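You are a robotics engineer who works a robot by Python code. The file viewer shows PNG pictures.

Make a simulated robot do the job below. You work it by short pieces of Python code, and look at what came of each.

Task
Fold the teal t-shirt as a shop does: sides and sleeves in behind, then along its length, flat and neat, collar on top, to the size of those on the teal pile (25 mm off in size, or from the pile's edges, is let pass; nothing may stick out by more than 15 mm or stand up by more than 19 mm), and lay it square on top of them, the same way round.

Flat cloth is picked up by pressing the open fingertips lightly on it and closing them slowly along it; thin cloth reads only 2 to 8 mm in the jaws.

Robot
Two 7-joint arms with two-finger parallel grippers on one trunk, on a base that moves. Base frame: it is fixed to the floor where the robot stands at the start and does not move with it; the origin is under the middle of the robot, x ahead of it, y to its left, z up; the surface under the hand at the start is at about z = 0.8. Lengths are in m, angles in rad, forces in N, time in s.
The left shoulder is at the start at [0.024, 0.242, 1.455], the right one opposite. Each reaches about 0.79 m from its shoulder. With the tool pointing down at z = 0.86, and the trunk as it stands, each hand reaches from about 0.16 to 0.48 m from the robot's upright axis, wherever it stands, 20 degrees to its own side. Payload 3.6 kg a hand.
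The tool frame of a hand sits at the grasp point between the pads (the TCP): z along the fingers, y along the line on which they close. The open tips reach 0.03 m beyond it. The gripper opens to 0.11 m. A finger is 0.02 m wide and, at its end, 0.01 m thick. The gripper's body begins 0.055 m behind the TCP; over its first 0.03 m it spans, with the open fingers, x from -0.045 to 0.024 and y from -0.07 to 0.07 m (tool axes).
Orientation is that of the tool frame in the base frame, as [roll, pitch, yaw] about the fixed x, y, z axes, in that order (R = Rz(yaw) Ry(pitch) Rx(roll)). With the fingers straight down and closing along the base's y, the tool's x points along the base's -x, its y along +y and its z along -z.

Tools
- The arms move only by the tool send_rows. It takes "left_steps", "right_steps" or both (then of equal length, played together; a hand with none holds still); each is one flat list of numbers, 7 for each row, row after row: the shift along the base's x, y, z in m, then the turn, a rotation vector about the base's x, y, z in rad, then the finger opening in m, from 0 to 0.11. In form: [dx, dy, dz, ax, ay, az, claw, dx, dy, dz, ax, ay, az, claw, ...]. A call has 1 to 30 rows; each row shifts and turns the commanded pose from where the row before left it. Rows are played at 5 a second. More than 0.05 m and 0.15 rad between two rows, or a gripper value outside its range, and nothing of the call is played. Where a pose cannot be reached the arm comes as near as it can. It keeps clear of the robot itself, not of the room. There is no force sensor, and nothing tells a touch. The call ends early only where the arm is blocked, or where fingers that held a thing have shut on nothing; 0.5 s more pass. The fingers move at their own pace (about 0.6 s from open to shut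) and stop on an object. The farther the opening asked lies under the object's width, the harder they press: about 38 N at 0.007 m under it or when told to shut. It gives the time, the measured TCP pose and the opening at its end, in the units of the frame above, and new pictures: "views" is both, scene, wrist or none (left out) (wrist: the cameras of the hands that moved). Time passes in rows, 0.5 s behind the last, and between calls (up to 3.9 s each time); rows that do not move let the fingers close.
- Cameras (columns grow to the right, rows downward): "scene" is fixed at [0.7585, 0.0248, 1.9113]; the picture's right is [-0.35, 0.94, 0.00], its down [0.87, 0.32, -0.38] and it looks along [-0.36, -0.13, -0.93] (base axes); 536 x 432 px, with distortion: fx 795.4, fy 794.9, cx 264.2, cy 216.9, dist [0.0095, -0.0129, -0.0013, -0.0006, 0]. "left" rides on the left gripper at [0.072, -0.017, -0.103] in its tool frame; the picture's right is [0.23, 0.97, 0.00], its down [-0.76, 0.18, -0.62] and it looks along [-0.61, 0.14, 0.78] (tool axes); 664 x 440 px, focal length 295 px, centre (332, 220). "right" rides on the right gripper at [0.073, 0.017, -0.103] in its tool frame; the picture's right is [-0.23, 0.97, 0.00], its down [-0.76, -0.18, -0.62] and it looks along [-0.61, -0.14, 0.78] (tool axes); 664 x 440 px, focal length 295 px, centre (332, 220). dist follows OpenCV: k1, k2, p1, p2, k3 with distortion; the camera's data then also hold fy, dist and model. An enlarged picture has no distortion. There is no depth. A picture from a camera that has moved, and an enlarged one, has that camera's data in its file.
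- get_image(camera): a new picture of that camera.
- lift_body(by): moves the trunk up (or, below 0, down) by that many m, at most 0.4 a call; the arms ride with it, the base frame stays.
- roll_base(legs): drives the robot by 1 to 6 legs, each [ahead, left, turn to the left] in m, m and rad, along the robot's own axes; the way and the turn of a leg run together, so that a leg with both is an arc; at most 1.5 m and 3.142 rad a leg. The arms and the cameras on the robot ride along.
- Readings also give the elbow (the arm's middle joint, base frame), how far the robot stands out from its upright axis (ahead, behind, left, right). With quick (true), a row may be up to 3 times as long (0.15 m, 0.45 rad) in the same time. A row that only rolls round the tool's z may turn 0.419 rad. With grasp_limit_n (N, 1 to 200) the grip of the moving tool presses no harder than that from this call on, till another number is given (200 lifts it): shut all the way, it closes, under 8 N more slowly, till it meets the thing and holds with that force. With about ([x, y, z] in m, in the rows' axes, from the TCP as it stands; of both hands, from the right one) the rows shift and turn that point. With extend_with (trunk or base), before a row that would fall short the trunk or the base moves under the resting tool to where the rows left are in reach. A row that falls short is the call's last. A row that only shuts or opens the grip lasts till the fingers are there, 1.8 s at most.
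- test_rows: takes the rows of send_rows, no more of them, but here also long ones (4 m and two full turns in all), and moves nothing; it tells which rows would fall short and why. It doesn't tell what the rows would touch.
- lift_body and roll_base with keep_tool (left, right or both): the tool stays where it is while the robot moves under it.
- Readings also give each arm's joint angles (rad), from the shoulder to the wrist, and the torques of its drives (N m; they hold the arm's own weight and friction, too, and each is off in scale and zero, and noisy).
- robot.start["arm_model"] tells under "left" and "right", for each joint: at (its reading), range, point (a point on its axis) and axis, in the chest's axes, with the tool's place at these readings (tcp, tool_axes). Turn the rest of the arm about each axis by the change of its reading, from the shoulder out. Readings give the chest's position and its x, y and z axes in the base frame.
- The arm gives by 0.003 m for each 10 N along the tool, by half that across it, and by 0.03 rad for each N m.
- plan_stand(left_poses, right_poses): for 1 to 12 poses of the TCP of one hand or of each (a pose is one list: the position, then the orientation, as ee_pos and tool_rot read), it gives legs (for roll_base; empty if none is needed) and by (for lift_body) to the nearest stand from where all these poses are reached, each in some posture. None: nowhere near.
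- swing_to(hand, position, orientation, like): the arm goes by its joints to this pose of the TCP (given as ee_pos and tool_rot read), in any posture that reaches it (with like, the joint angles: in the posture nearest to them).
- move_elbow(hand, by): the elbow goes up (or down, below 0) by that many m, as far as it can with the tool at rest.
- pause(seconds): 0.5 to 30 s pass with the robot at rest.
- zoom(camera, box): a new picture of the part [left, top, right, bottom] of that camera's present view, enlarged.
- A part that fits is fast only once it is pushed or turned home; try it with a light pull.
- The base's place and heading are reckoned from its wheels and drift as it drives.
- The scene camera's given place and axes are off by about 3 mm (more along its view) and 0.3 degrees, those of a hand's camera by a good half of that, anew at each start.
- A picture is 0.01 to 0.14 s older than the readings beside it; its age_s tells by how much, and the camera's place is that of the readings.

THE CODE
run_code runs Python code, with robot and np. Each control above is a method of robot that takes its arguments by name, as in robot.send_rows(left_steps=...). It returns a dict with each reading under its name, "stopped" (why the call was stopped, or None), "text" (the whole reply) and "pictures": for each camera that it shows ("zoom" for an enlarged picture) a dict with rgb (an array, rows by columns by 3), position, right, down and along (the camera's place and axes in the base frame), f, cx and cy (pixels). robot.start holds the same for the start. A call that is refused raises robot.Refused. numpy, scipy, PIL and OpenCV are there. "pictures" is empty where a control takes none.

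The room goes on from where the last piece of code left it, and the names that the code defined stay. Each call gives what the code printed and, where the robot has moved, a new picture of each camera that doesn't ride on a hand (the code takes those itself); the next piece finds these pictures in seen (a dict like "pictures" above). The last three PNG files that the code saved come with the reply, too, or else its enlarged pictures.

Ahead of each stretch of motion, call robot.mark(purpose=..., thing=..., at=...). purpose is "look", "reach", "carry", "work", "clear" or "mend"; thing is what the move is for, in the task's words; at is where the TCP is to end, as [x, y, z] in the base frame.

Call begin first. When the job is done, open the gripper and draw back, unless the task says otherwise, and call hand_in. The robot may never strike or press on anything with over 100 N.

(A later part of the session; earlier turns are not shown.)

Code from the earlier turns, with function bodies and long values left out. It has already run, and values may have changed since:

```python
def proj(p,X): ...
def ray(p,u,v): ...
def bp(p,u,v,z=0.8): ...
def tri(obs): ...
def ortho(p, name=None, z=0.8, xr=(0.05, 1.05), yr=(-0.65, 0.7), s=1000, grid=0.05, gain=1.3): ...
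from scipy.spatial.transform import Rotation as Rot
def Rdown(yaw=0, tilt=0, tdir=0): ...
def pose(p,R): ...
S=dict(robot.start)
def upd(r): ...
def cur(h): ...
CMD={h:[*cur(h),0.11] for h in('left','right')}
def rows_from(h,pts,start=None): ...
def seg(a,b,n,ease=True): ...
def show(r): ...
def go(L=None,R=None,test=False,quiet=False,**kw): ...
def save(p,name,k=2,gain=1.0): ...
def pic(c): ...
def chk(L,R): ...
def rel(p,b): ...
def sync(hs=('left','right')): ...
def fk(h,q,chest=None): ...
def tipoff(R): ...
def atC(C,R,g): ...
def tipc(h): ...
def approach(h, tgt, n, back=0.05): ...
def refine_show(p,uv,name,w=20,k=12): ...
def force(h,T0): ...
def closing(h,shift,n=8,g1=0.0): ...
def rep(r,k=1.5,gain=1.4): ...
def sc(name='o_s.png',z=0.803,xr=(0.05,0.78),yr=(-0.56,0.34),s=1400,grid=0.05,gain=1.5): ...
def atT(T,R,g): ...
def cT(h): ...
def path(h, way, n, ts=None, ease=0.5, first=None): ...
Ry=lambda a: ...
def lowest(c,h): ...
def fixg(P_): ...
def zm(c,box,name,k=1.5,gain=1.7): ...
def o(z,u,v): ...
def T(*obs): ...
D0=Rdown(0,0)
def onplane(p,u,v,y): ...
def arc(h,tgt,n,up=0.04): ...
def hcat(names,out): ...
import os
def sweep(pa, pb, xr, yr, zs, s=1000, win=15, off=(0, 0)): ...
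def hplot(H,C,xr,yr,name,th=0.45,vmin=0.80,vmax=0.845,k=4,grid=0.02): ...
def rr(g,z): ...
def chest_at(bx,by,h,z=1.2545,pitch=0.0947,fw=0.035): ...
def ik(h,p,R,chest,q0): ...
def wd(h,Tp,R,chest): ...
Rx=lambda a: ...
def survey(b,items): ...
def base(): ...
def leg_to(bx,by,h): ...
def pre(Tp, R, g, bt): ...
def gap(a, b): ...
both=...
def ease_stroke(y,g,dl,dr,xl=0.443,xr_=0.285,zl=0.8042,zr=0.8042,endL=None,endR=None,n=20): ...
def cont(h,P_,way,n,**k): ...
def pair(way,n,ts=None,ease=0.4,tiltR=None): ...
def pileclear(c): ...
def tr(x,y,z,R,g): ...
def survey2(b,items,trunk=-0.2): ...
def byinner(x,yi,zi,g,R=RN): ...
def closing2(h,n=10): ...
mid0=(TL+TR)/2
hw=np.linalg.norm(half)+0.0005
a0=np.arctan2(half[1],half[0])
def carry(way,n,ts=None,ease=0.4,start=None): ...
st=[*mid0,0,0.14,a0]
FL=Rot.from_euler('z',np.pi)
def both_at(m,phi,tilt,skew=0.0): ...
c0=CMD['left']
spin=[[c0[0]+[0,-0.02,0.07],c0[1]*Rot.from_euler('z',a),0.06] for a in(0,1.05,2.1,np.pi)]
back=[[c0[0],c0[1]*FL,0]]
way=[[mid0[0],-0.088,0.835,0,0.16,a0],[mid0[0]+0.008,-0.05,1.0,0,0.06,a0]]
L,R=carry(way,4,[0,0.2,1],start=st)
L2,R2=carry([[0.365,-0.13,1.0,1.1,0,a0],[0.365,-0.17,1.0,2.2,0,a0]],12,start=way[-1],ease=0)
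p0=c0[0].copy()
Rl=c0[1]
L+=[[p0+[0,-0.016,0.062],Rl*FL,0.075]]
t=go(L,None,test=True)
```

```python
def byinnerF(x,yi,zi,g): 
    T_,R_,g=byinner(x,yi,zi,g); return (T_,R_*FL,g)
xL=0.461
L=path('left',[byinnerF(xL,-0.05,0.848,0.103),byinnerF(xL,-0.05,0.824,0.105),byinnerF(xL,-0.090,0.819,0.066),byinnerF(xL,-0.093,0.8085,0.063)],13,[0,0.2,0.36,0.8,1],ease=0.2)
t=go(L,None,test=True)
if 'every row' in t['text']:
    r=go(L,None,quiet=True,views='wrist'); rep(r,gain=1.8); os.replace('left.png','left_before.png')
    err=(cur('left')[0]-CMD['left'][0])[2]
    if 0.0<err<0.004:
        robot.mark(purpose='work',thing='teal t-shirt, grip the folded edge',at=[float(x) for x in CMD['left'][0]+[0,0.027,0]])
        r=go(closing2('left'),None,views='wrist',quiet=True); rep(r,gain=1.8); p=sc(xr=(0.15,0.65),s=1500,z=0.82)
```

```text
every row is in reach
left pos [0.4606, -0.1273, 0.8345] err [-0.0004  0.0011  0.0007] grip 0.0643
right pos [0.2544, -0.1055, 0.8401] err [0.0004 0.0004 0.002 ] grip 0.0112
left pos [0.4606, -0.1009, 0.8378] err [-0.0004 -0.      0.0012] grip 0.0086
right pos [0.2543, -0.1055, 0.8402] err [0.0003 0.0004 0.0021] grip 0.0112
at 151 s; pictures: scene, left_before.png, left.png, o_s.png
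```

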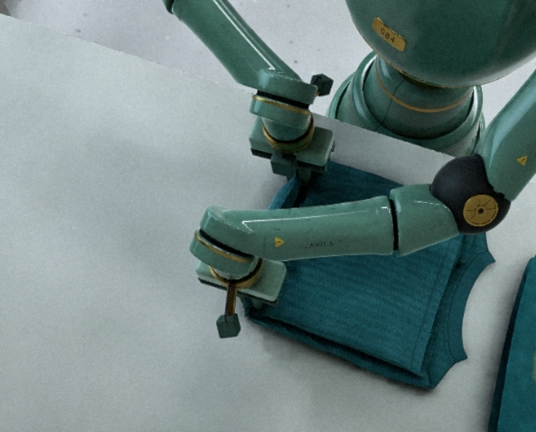

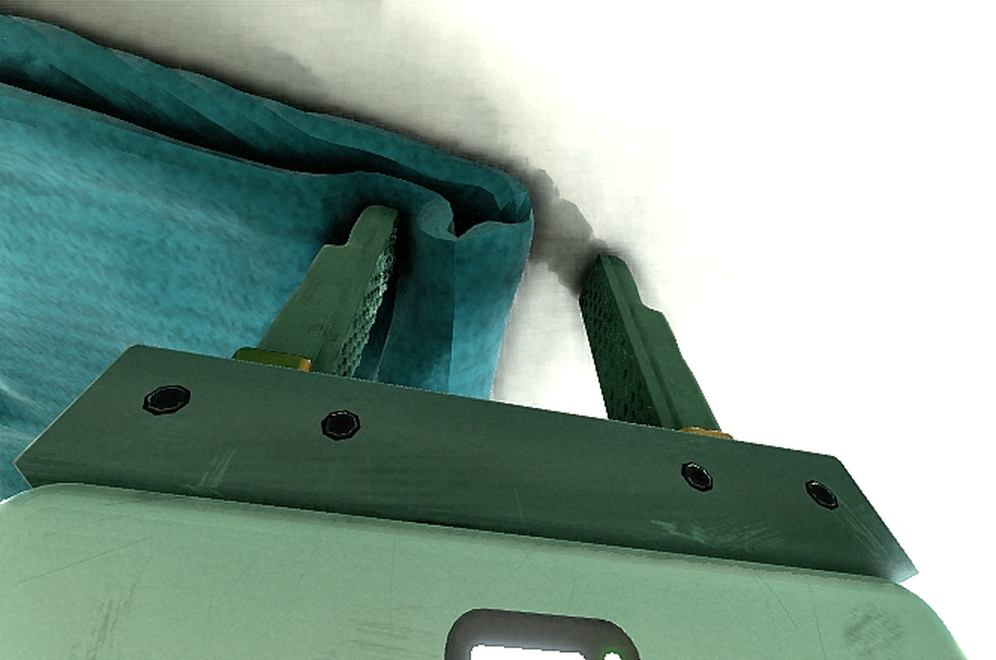

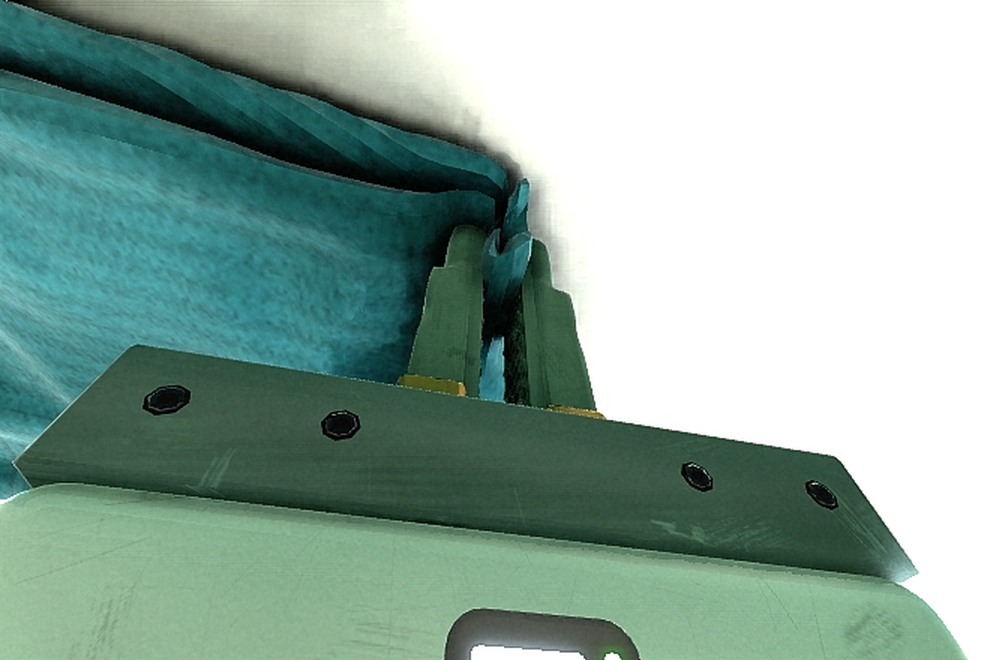

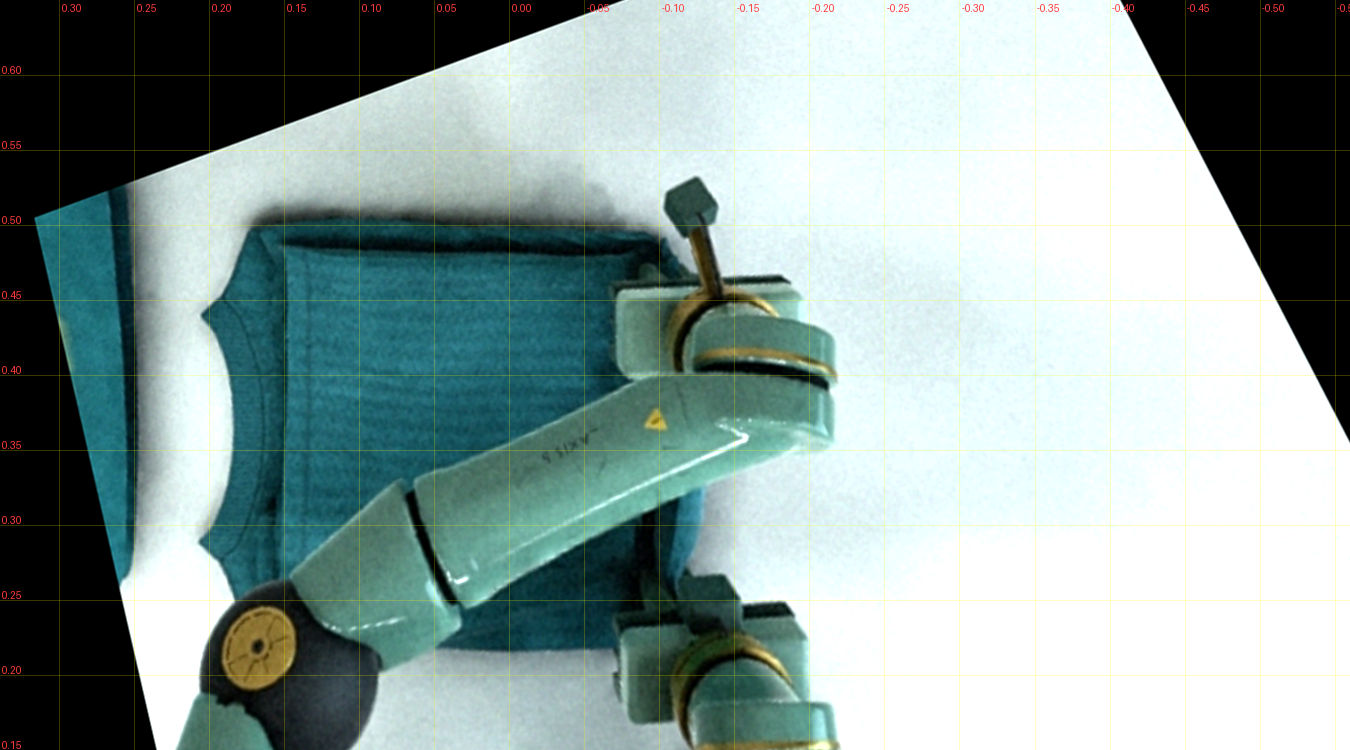

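```python
TL,TR=cT('left'),cT('right'); mid0=(TL+TR)/2; half=(TL-TR)/2; half[2]=0
hw=np.linalg.norm(half)+0.0005; a0=np.arctan2(half[1],half[0]); print(mid0,hw,a0)
st=[*mid0,0,0.14,a0]
way=[[mid0[0],-0.088,0.835,0,0.16,a0],[mid0[0]+0.003,-0.055,0.92,0,0.16,a0],[mid0[0]+0.006,-0.03,1.0,0,0.08,a0]]
L,R=carry(way,11,[0,0.2,0.62,1],start=st)
t=go(L,R,test=True)
if 'every row' in t['text']:
    robot.mark(purpose='carry',thing='teal t-shirt, to the teal pile',at=[float(L[-1][0][0]),float(L[-1][0][1]),1.23])
    r=go(L,R,quiet=True,views='wrist'); rep(r,gain=1.6)
```

```text
[ 0.3575     -0.0991918   0.80760439] 0.10403018883398214 0.024149893397515696
every row is in reach
left pos [0.4668, -0.0293, 1.0292] err [-0.0007  0.0006 -0.0007] grip 0.0085
right pos [0.259, -0.0342, 1.0295] err [-0.0005  0.0007 -0.0004] grip 0.011
at 154 s; pictures: scene, left.png, right.png
```

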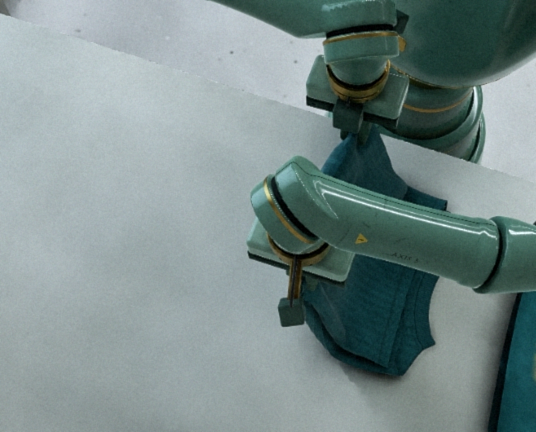

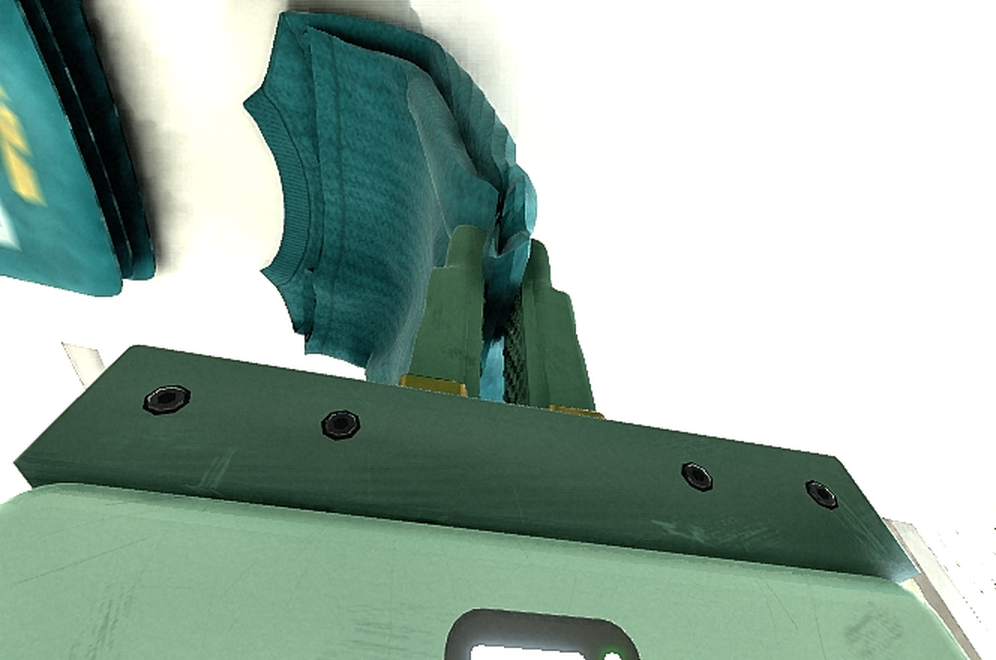

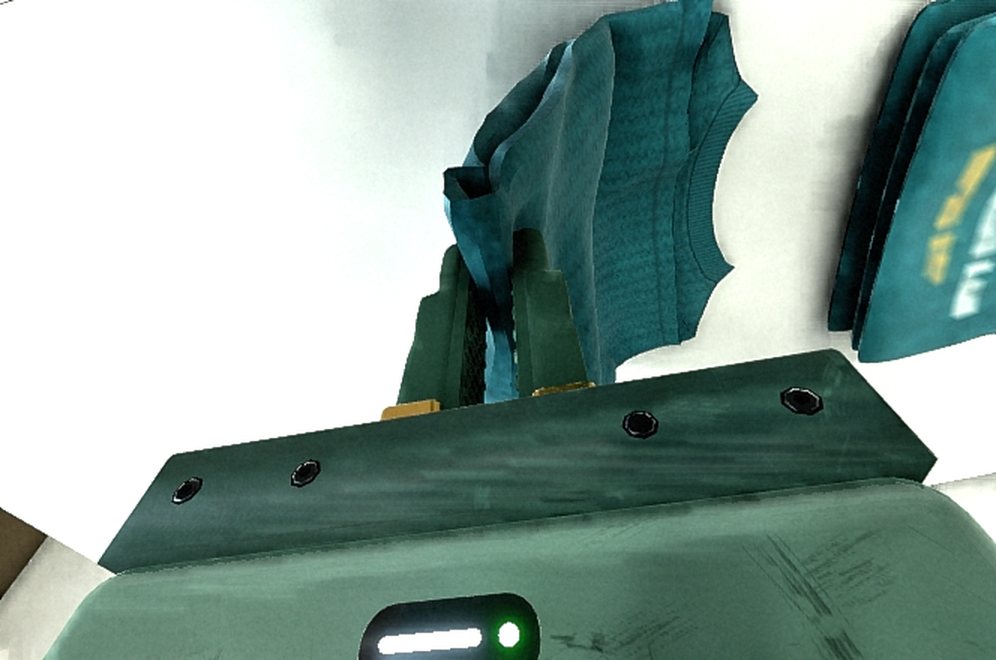

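```python
r=upd(robot.lift_body(by=0.2)); show(r); sync(); print(cT('left'),cT('right'))
P22={c:pic(c) for c in('left','right','scene')}
save(P22['left'],'left.png',1.5,1.6); save(P22['right'],'right.png',1.5,1.6); z=zm('scene',[220,40,500,400],'z1.png',1.8,1.8)
```

```text
stopped: None
  clock 157.8
  left_ee_pos [0.4677, -0.0294, 1.2279]
  left_tool_rot [-3.063, 0.003, 0.0]
  left_grip_width 0.0085
  left_joint angles [1.381, 0.51, -1.379, 1.431, 2.1, -2.122, -1.07]
  left_elbow [0.375, 0.23, 1.4049]
  right_ee_pos [0.2592, -0.034, 1.2288]
  right_tool_rot [3.065, 0.0, -3.14]
  right_grip_width 0.011
  right_joint angles [1.728, -0.009, -1.826, 1.747, 2.114, -1.447, 1.682]
  right_elbow [0.15, -0.306, 1.4952]
  chest position [-0.0556, 0.0263, 1.4564]
  robot x, y, heading [-0.0622, 0.0272, -0.441]
[ 0.46761028 -0.02704465  1.19799274] [ 0.25919634 -0.03170447  1.19888795]
at 159 s; pictures: scene, left.png, right.png, z1.png
```

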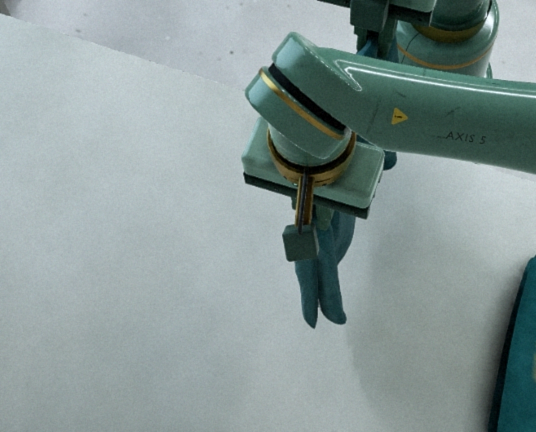

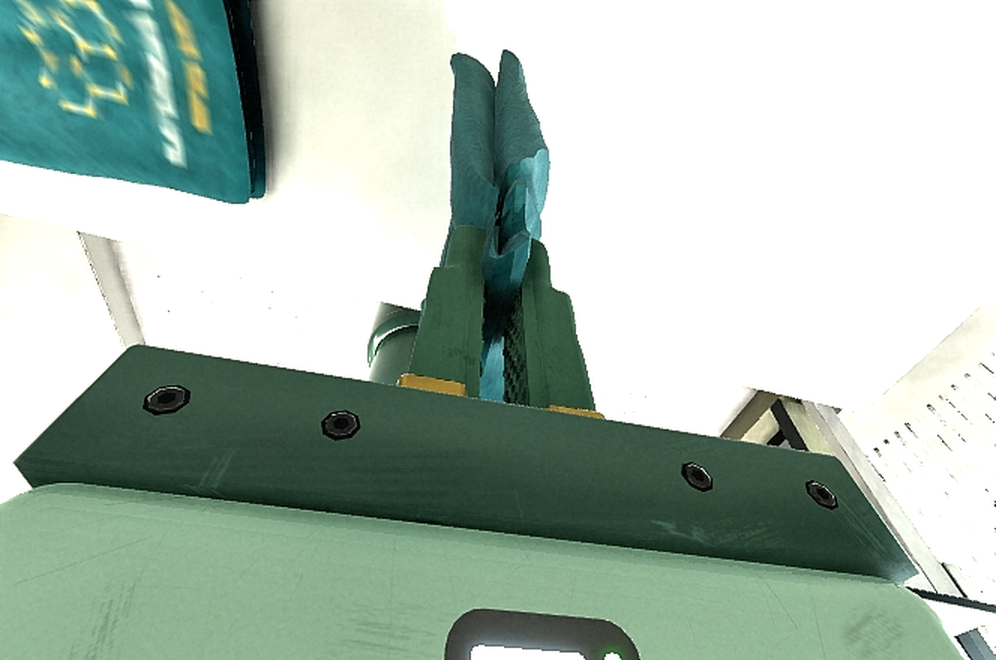

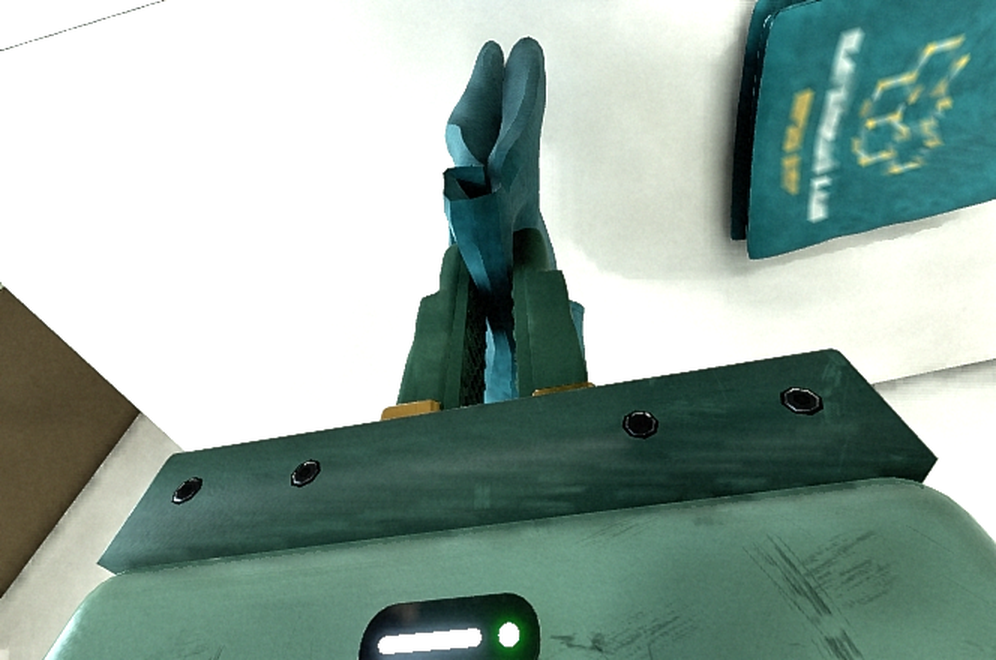

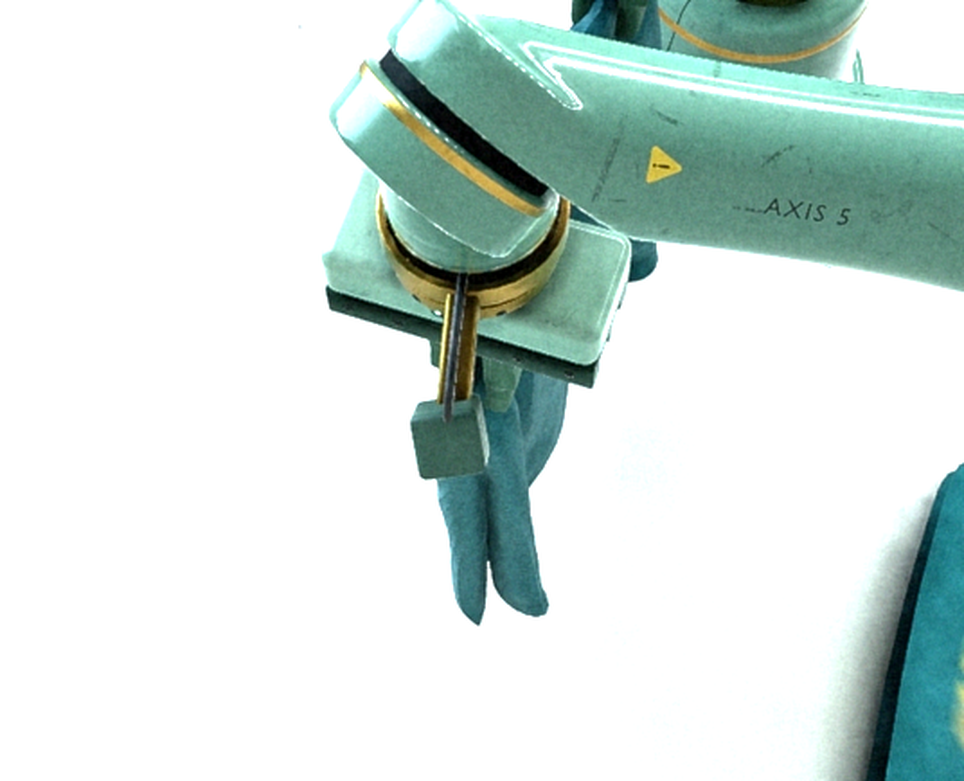

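```python
m=(cT('left')+cT('right'))/2
st=[*m,0,0.08,a0]
way=[[0.375,-0.11,1.2,1.1,0.0,a0],[0.380,-0.171,1.2,2.226,-0.12,a0]]
L,R=carry(way,22,start=st,ease=0.35)
print(np.abs(np.array(rows_from('right',R)).reshape(-1,7)).max(0),min(gap(a,b) for a,b in zip(L,R)))
t=go(L,R,test=True)
if 'every row' in t['text']:
    robot.mark(purpose='carry',thing='teal t-shirt, turn it to match the teal pile',at=[float(x) for x in L[-1][0]])
    r=go(L,R,views='wrist'); rep(r,gain=1.5); z=zm('scene',[0,40,400,400],'z1.png',1.9,1.8)
```

```text
[0.0123155  0.0170483  0.00029861 0.00678216 0.01180374 0.11887623
 0.        ] 0.088
every row is in reach
stopped: None
  clock 164.1
  left_ee_pos [0.3111, -0.0925, 1.2318]
  left_tool_rot [3.025, -0.002, 2.225]
  left_grip_width 0.0082
  left_joint angles [1.712, 0.305, -1.831, 1.833, 2.1, -1.714, 1.567]
  left_elbow [0.369, 0.1651, 1.4889]
  right_ee_pos [0.4422, -0.2538, 1.2308]
  right_tool_rot [-3.028, 0.0, -0.916]
  right_grip_width 0.0088
  right_joint angles [1.419, 0.061, -1.337, 0.836, 1.92, -1.836, -1.344]
  right_elbow [0.141, -0.3258, 1.412]
  chest position [-0.0557, 0.0264, 1.4565]
  robot x, y, heading [-0.0622, 0.0272, -0.441]
left pos [0.3111, -0.0925, 1.2318] err [-0.0007 -0.0002  0.002 ] grip 0.0082
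right pos [0.4422, -0.2538, 1.2308] err [-0.0003  0.0003  0.001 ] grip 0.0088
at 165 s; pictures: scene, left.png, right.png, z1.png
```

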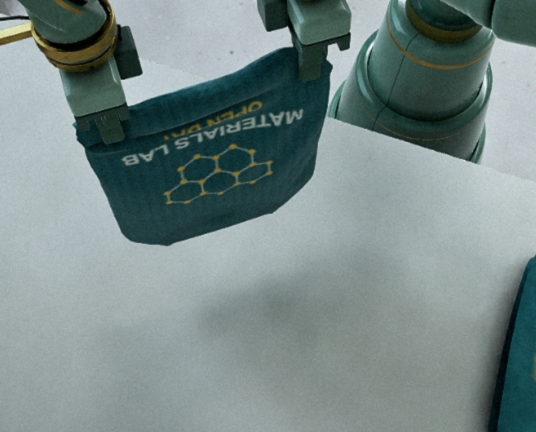

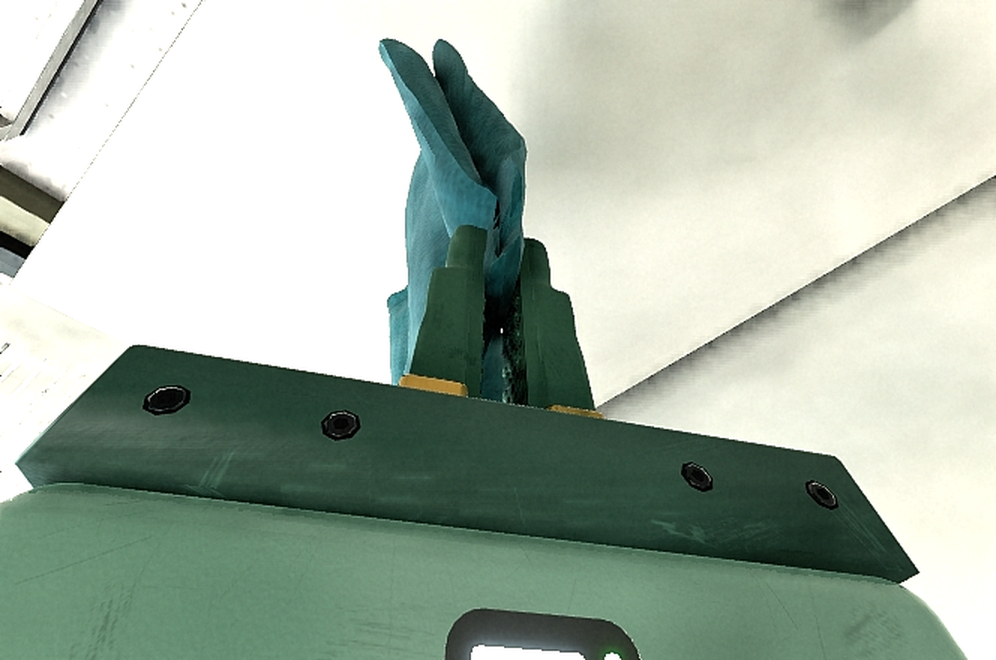

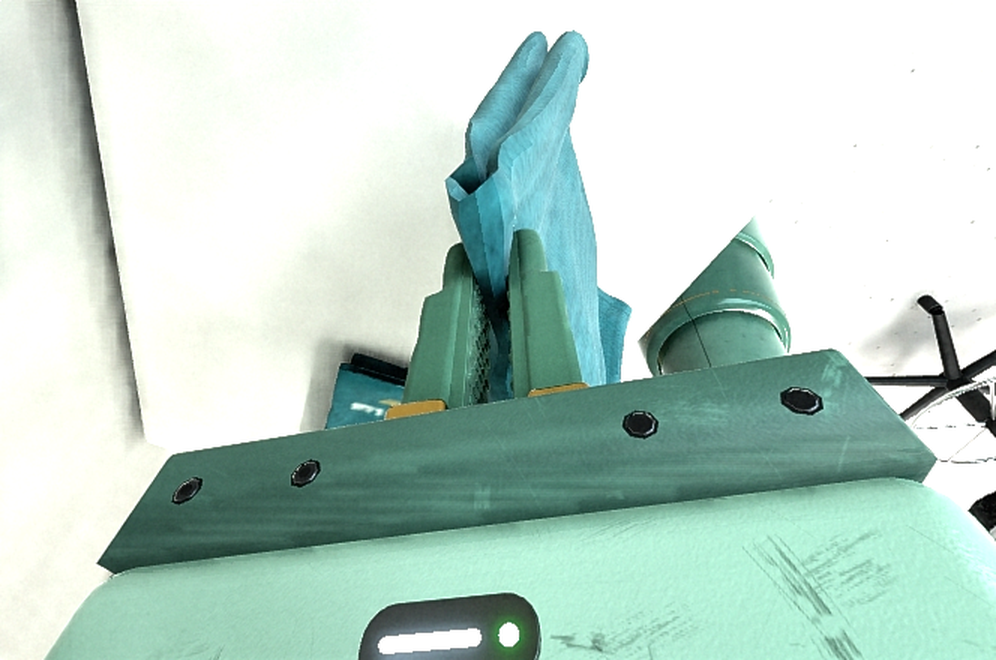

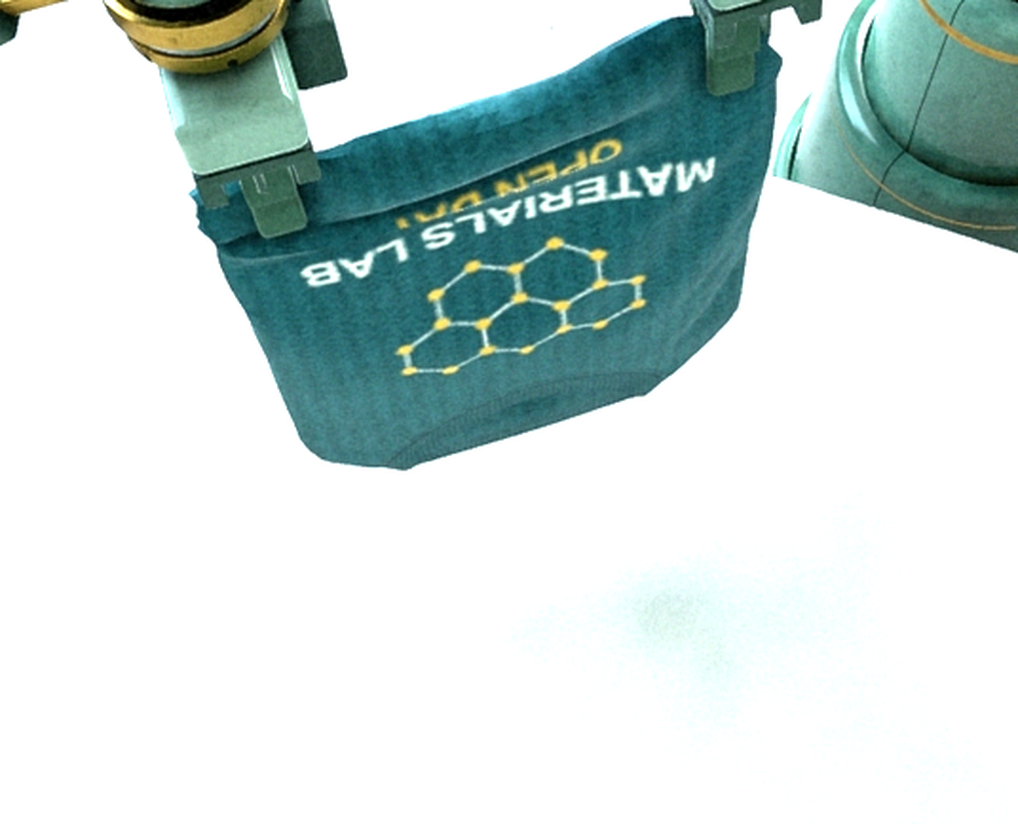

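```python
pr=r['pictures']['right']
for n,(u,v,z_) in dict(caster=(925,300,0.04),hub=(950,380,0.1),leg=(865,380,0.07),leg2=(900,415,0.07)).items(): print(n,bp(pr,u/1.5,v/1.5,z_).round(2))
print(pr['position'],pr['along'])
Zc=robot.zoom(camera='right',box=[460,120,664,400])['pictures']['zoom']; save(Zc,'z1.png',1.5,1.0)
# collar tips on the plane of the hanging shirt
mm=(cT('left')+cT('right'))/2; dv=cT('left')-cT('right'); nrm=np.cross(dv,[0,0,1]); nrm/=np.linalg.norm(nrm)
if nrm[0]<0: nrm=-nrm
for n,(u,v) in dict(tipR=(405,470),tipL=(645,394),shR=(318,457),shL=(738,305)).items():
    d=ray(z,u/1.9,v/1.9)
    for off in (0.0,0.015):
        X=z['position']+d*((mm+off*nrm-z['position'])@nrm)/(d@nrm); print(n,off,'along',((X-mm)@dv/np.linalg.norm(dv)).round(3),'below',(mm[2]-X[2]).round(3))
```

```text
caster [-1.   -0.07  0.04]
hub [-1.31  0.1   0.1 ]
leg [-1.12  0.25  0.07]
leg2 [-1.39  0.32  0.07]
[ 0.4642 -0.3297  1.331 ] [-0.1875  0.6219 -0.7603]
tipR 0.0 along -0.091 below 0.359
tipR 0.015 along -0.091 below 0.321
tipL 0.0 along 0.068 below 0.357
tipL 0.015 along 0.062 below 0.319
shR 0.0 along -0.137 below 0.297
shR 0.015 along -0.135 below 0.261
shL 0.0 along 0.125 below 0.264
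shL 0.015 along 0.117 below 0.229
at 165 s; pictures: z1.png
```

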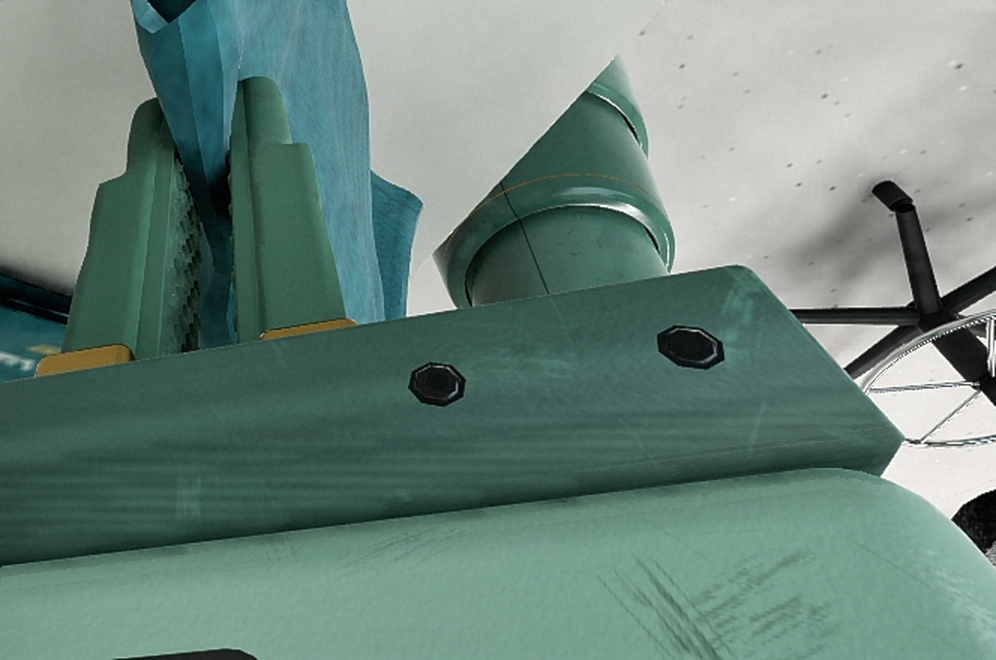

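```python
def legs_to(bx,by,h,n=3):
    b=base().copy(); out=[]; cur_=b.copy()
    for i in range(1,n+1):
        tg=b+(np.array([bx,by,h])-b)*i/n; th=tg[2]-cur_[2]; d=Rot.from_euler('z',-cur_[2]).apply([*(tg-cur_)[:2],0])[:2]
        if abs(th)>1e-4:
            V=np.array([[np.sin(th)/th,-(1-np.cos(th))/th],[(1-np.cos(th))/th,np.sin(th)/th]]); d=np.linalg.solve(V,d)
        out.append([float(d[0]),float(d[1]),float(th)]); cur_=tg
    return out
lg=legs_to(-0.035,0.45,0.5,2); print(lg)
robot.mark(purpose='carry',thing='teal t-shirt, to the teal pile',at=[0.285,0.69,1.23])
r=upd(robot.roll_base(legs=lg)); show(r); sync(); print(cT('left'),cT('right'))
P23={c:pic(c) for c in('left','right','scene')}
save(P23['left'],'left.png',1.5,1.3); save(P23['right'],'right.png',1.5,1.3)
both(P23,xr=(0.2,0.6),yr=(0.2,0.8),z=0.85,s=1200)
```

```text
[[-0.03015352664586651, 0.211666624270371, 0.47050000000000003], [0.06907816012776036, 0.20233685475602536, 0.4705]]
stopped: None
  clock 168.6
  left_ee_pos [0.2838, 0.6821, 1.2319]
  left_tool_rot [3.025, 0.0, -3.117]
  left_grip_width 0.0082
  left_joint angles [1.714, 0.304, -1.831, 1.833, 2.101, -1.716, 1.569]
  left_elbow [0.1111, 0.8802, 1.4891]
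  right_ee_pos [0.4921, 0.6938, 1.2308]
  right_tool_rot [-3.028, 0.0, 0.024]
  right_grip_width 0.0083
  right_joint angles [1.421, 0.059, -1.337, 0.829, 1.92, -1.836, -1.347]
  right_elbow [0.372, 0.407, 1.4131]
  chest position [-0.028, 0.456, 1.4565]
  robot x, y, heading [-0.0341, 0.4541, 0.492]
[0.28371418 0.68558881 1.20210368] [0.4920184  0.69719948 1.20099334]
at 170 s; pictures: scene, left.png, right.png, both.png
```

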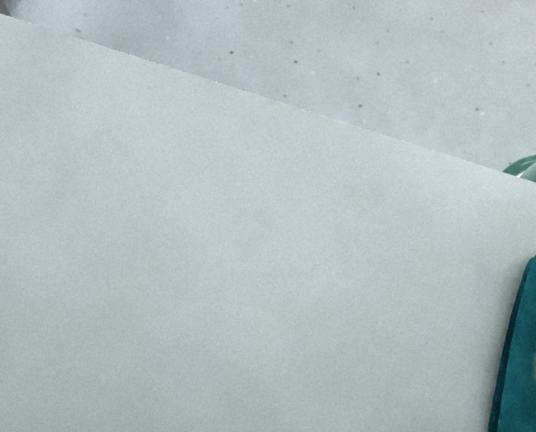

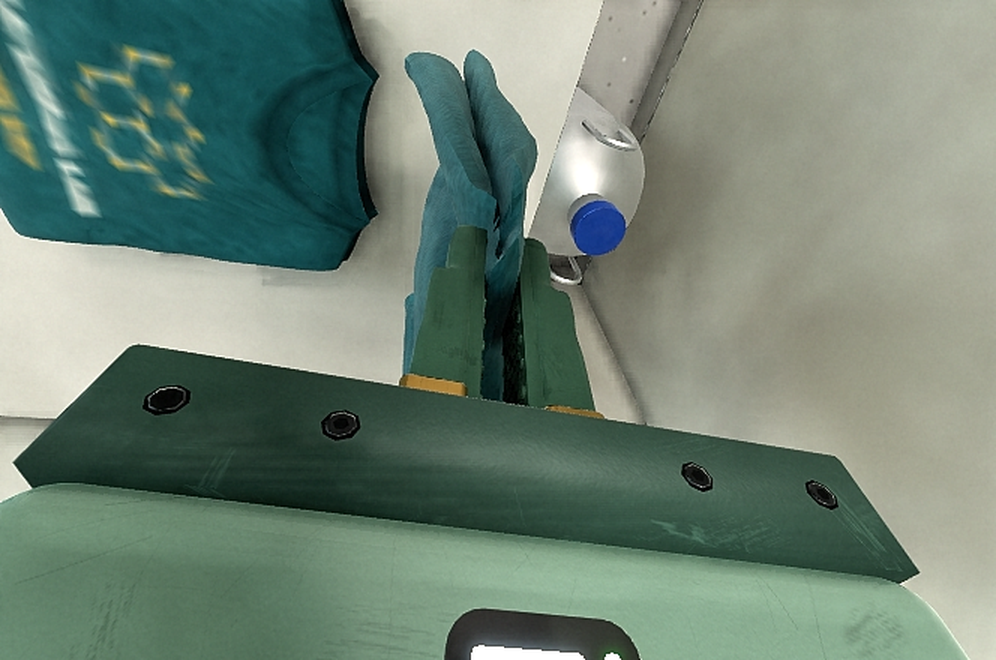

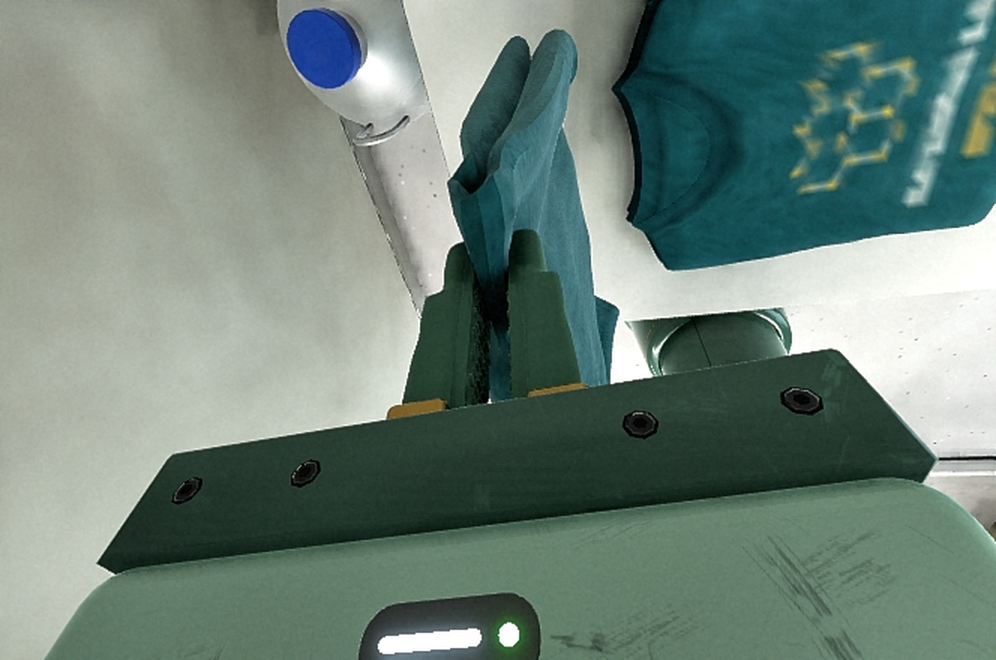

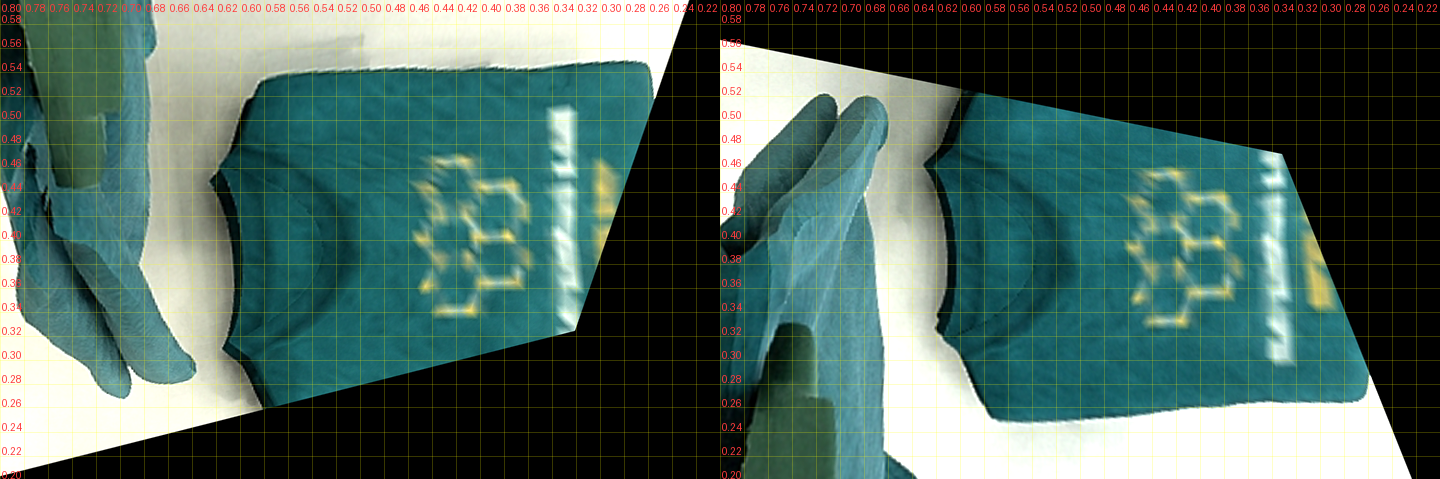

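```python
m=(cT('left')+cT('right'))/2; dv=cT('left')-cT('right'); ang=np.arctan2(dv[1],dv[0])%(2*np.pi); print(m,ang-np.pi,np.linalg.norm(dv)/2,hw)
for h,uv in(('left',[(410,55),(470,51)]),('right',[(560,30),(520,37)])):
    print(h,[bp(P23[h],u/1.5,v/1.5,z_).round(3) for (u,v),z_ in zip(uv,(0.945,0.925))])
print('tips',tri([(P23['left'],376/1.5,75/1.5),(P23['right'],630/1.5,215/1.5)]),tri([(P23['left'],372/1.5,217/1.5),(P23['right'],615/1.5,90/1.5)]))
PH=np.pi+0.028
st=[*m,np.pi+0.024,-0.115,ang-np.pi-0.024]
sk=0.02
way=[[0.386,0.712,1.15,PH,-0.22,sk],[0.387,0.685,1.108,PH,-0.25,sk],[0.388,0.635,1.092,PH,-0.27,sk],[0.39,0.565,1.072,PH,-0.28,sk],[0.393,0.49,1.028,PH,-0.28,sk]]
L,R=carry(way,20,[0,0.2,0.38,0.55,0.77,1],start=st,ease=0.3)
t=go(L,R,test=True)
```

```text
[0.38786629 0.69139414 1.20154851] 0.05568139734171318 0.10431525027671393 0.10403018883398214
left [array([0.272, 0.643, 0.945]), array([0.261, 0.687, 0.925])]
right [array([0.528, 0.671, 0.945]), array([0.527, 0.702, 0.925])]
tips (array([0.31526871, 0.61138693, 0.82164994]), [array([0.8, 0.1]), array([ 0.6, -0.1])]) (array([0.45874066, 0.62261635, 0.84179005]), [array([2. , 0.2]), array([ 2.3, -0.5])])
every row is in reach
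at 171 s; pictures: scene
```

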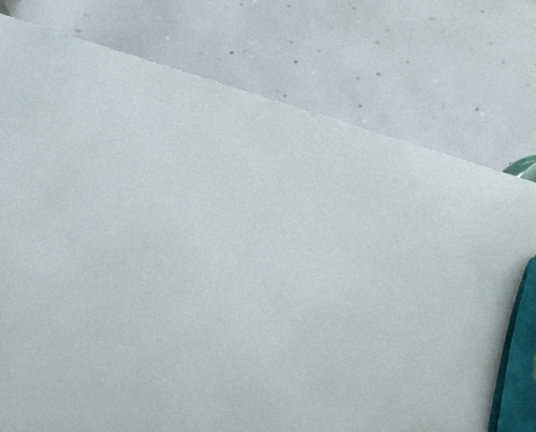

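```python
robot.mark(purpose='carry',thing='teal t-shirt, lay it on the teal pile',at=[float(x) for x in L[-1][0]])
r=go(L,R,views='wrist'); rep(r,gain=1.4); P24=r['pictures']; both(P24,xr=(0.2,0.6),yr=(0.2,0.8),z=0.86,s=1200)
```

```text
stopped: None
  clock 175.9
  left_ee_pos [0.2903, 0.475, 1.057]
  left_tool_rot [2.862, -0.002, -3.114]
  left_grip_width 0.0082
  left_joint angles [1.143, -0.398, -1.902, 1.161, 1.749, -1.874, 1.82]
  left_elbow [0.1611, 0.664, 1.3311]
  right_ee_pos [0.4973, 0.4848, 1.0566]
  right_tool_rot [-2.862, 0.002, 0.032]
  right_grip_width 0.0083
  right_joint angles [0.948, 0.74, -1.306, 1.466, 1.609, -1.288, -1.648]
  right_elbow [0.3749, 0.181, 1.3149]
  chest position [-0.0275, 0.4542, 1.4569]
  robot x, y, heading [-0.0341, 0.4537, 0.492]
left pos [0.2903, 0.475, 1.057] err [ 0.001  -0.0017  0.0002] grip 0.0082
right pos [0.4973, 0.4848, 1.0566] err [ 0.0002 -0.0019 -0.0002] grip 0.0083
at 176 s; pictures: scene, left.png, right.png, both.png
```

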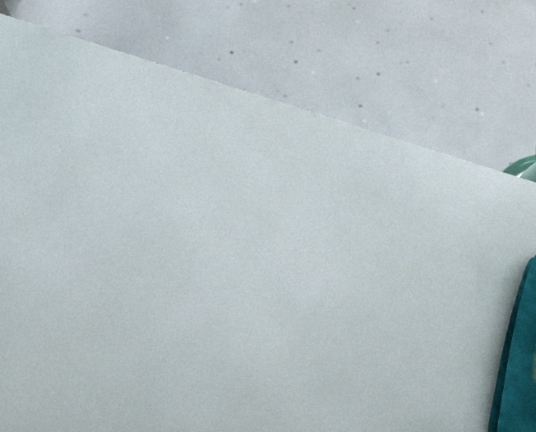

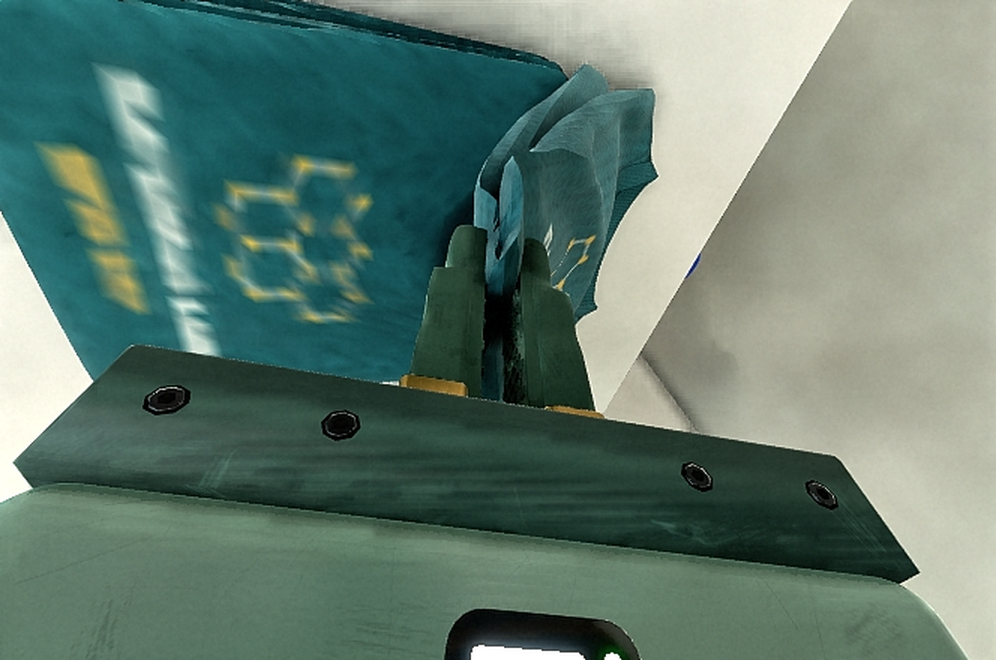

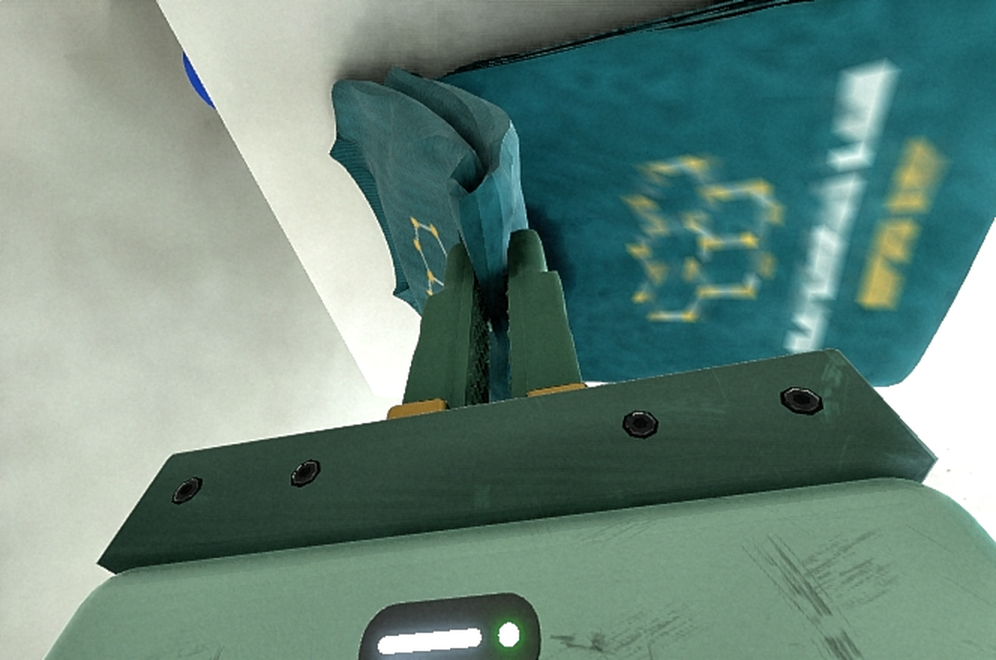

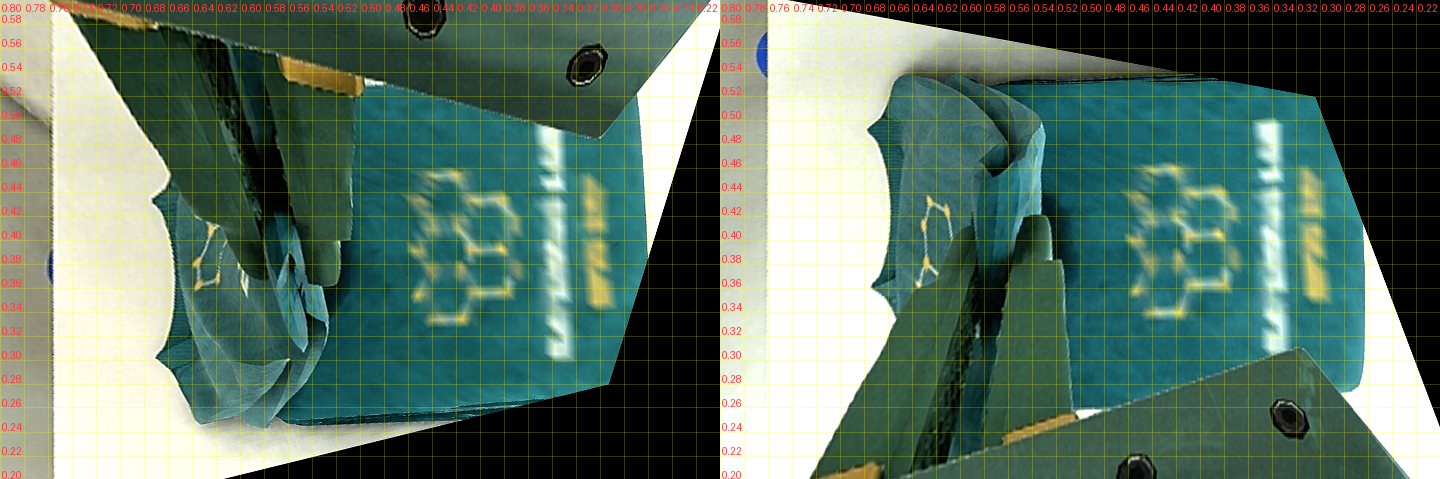

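```python
print(tri([(P24['left'],657/1.5,177/1.5),(P24['right'],394/1.5,295/1.5)]),tri([(P24['left'],594/1.5,307/1.5),(P24['right'],330/1.5,153/1.5)]))
r=upd(robot.lift_body(by=-0.2,keep_tool='both')); show(r)
if not r['stopped']:
    r=upd(robot.roll_base(legs=[leg_to(-0.02,0.175,0.5)],keep_tool='both')); show(r)
for h in('left','right'): print(cur(h)[0]-CMD[h][0])
sync()
P25={c:pic(c) for c in('left','right')}; both(P25,xr=(0.2,0.6),yr=(0.2,0.8),z=0.86,s=1200)
```

```text
(array([0.31896636, 0.71708077, 0.80400711]), [array([0.1, 0. ]), array([ 0.1, -0.1])]) (array([0.47641375, 0.72210601, 0.80012539]), [array([0.9, 0.4]), array([ 1.2, -0.4])])
stopped: None
  clock 180.2
  left_ee_pos [0.2903, 0.4748, 1.0572]
  left_tool_rot [2.862, -0.002, -3.115]
  left_grip_width 0.0082
  left_joint angles [1.719, -0.37, -1.665, 1.527, 2.337, -2.154, 2.169]
  left_elbow [0.2129, 0.699, 1.2709]
  right_ee_pos [0.4978, 0.4844, 1.0574]
  right_tool_rot [-2.862, 0.0, 0.032]
  right_grip_width 0.0083
  right_joint angles [1.381, 0.929, -1.262, 1.859, 2.014, -1.709, -1.26]
  right_elbow [0.419, 0.155, 1.2089]
  chest position [-0.0021, 0.4674, 1.2591]
  robot x, y, heading [-0.0341, 0.4537, 0.49]
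stopped: None
  clock 186.8
  left_ee_pos [0.2909, 0.4759, 1.0575]
  left_tool_rot [2.862, 0.0, -3.117]
  left_grip_width 0.0082
  left_joint angles [1.649, 0.463, -1.604, 1.981, 2.196, -2.229, 1.82]
  left_elbow [0.1149, 0.652, 1.2501]
  right_ee_pos [0.4983, 0.4855, 1.057]
  right_tool_rot [-2.861, -0.003, 0.031]
  right_grip_width 0.0083
  right_joint angles [1.513, 0.016, -1.299, 0.895, 1.866, -1.693, -1.312]
  right_elbow [0.4081, 0.159, 1.216]
  chest position [0.0139, 0.1908, 1.2566]
  robot x, y, heading [-0.0159, 0.1711, 0.503]
[ 0.00157826 -0.00082105  0.00066834]
[ 0.00115752 -0.00120411  0.00016834]
at 187 s; pictures: scene, both.png
```

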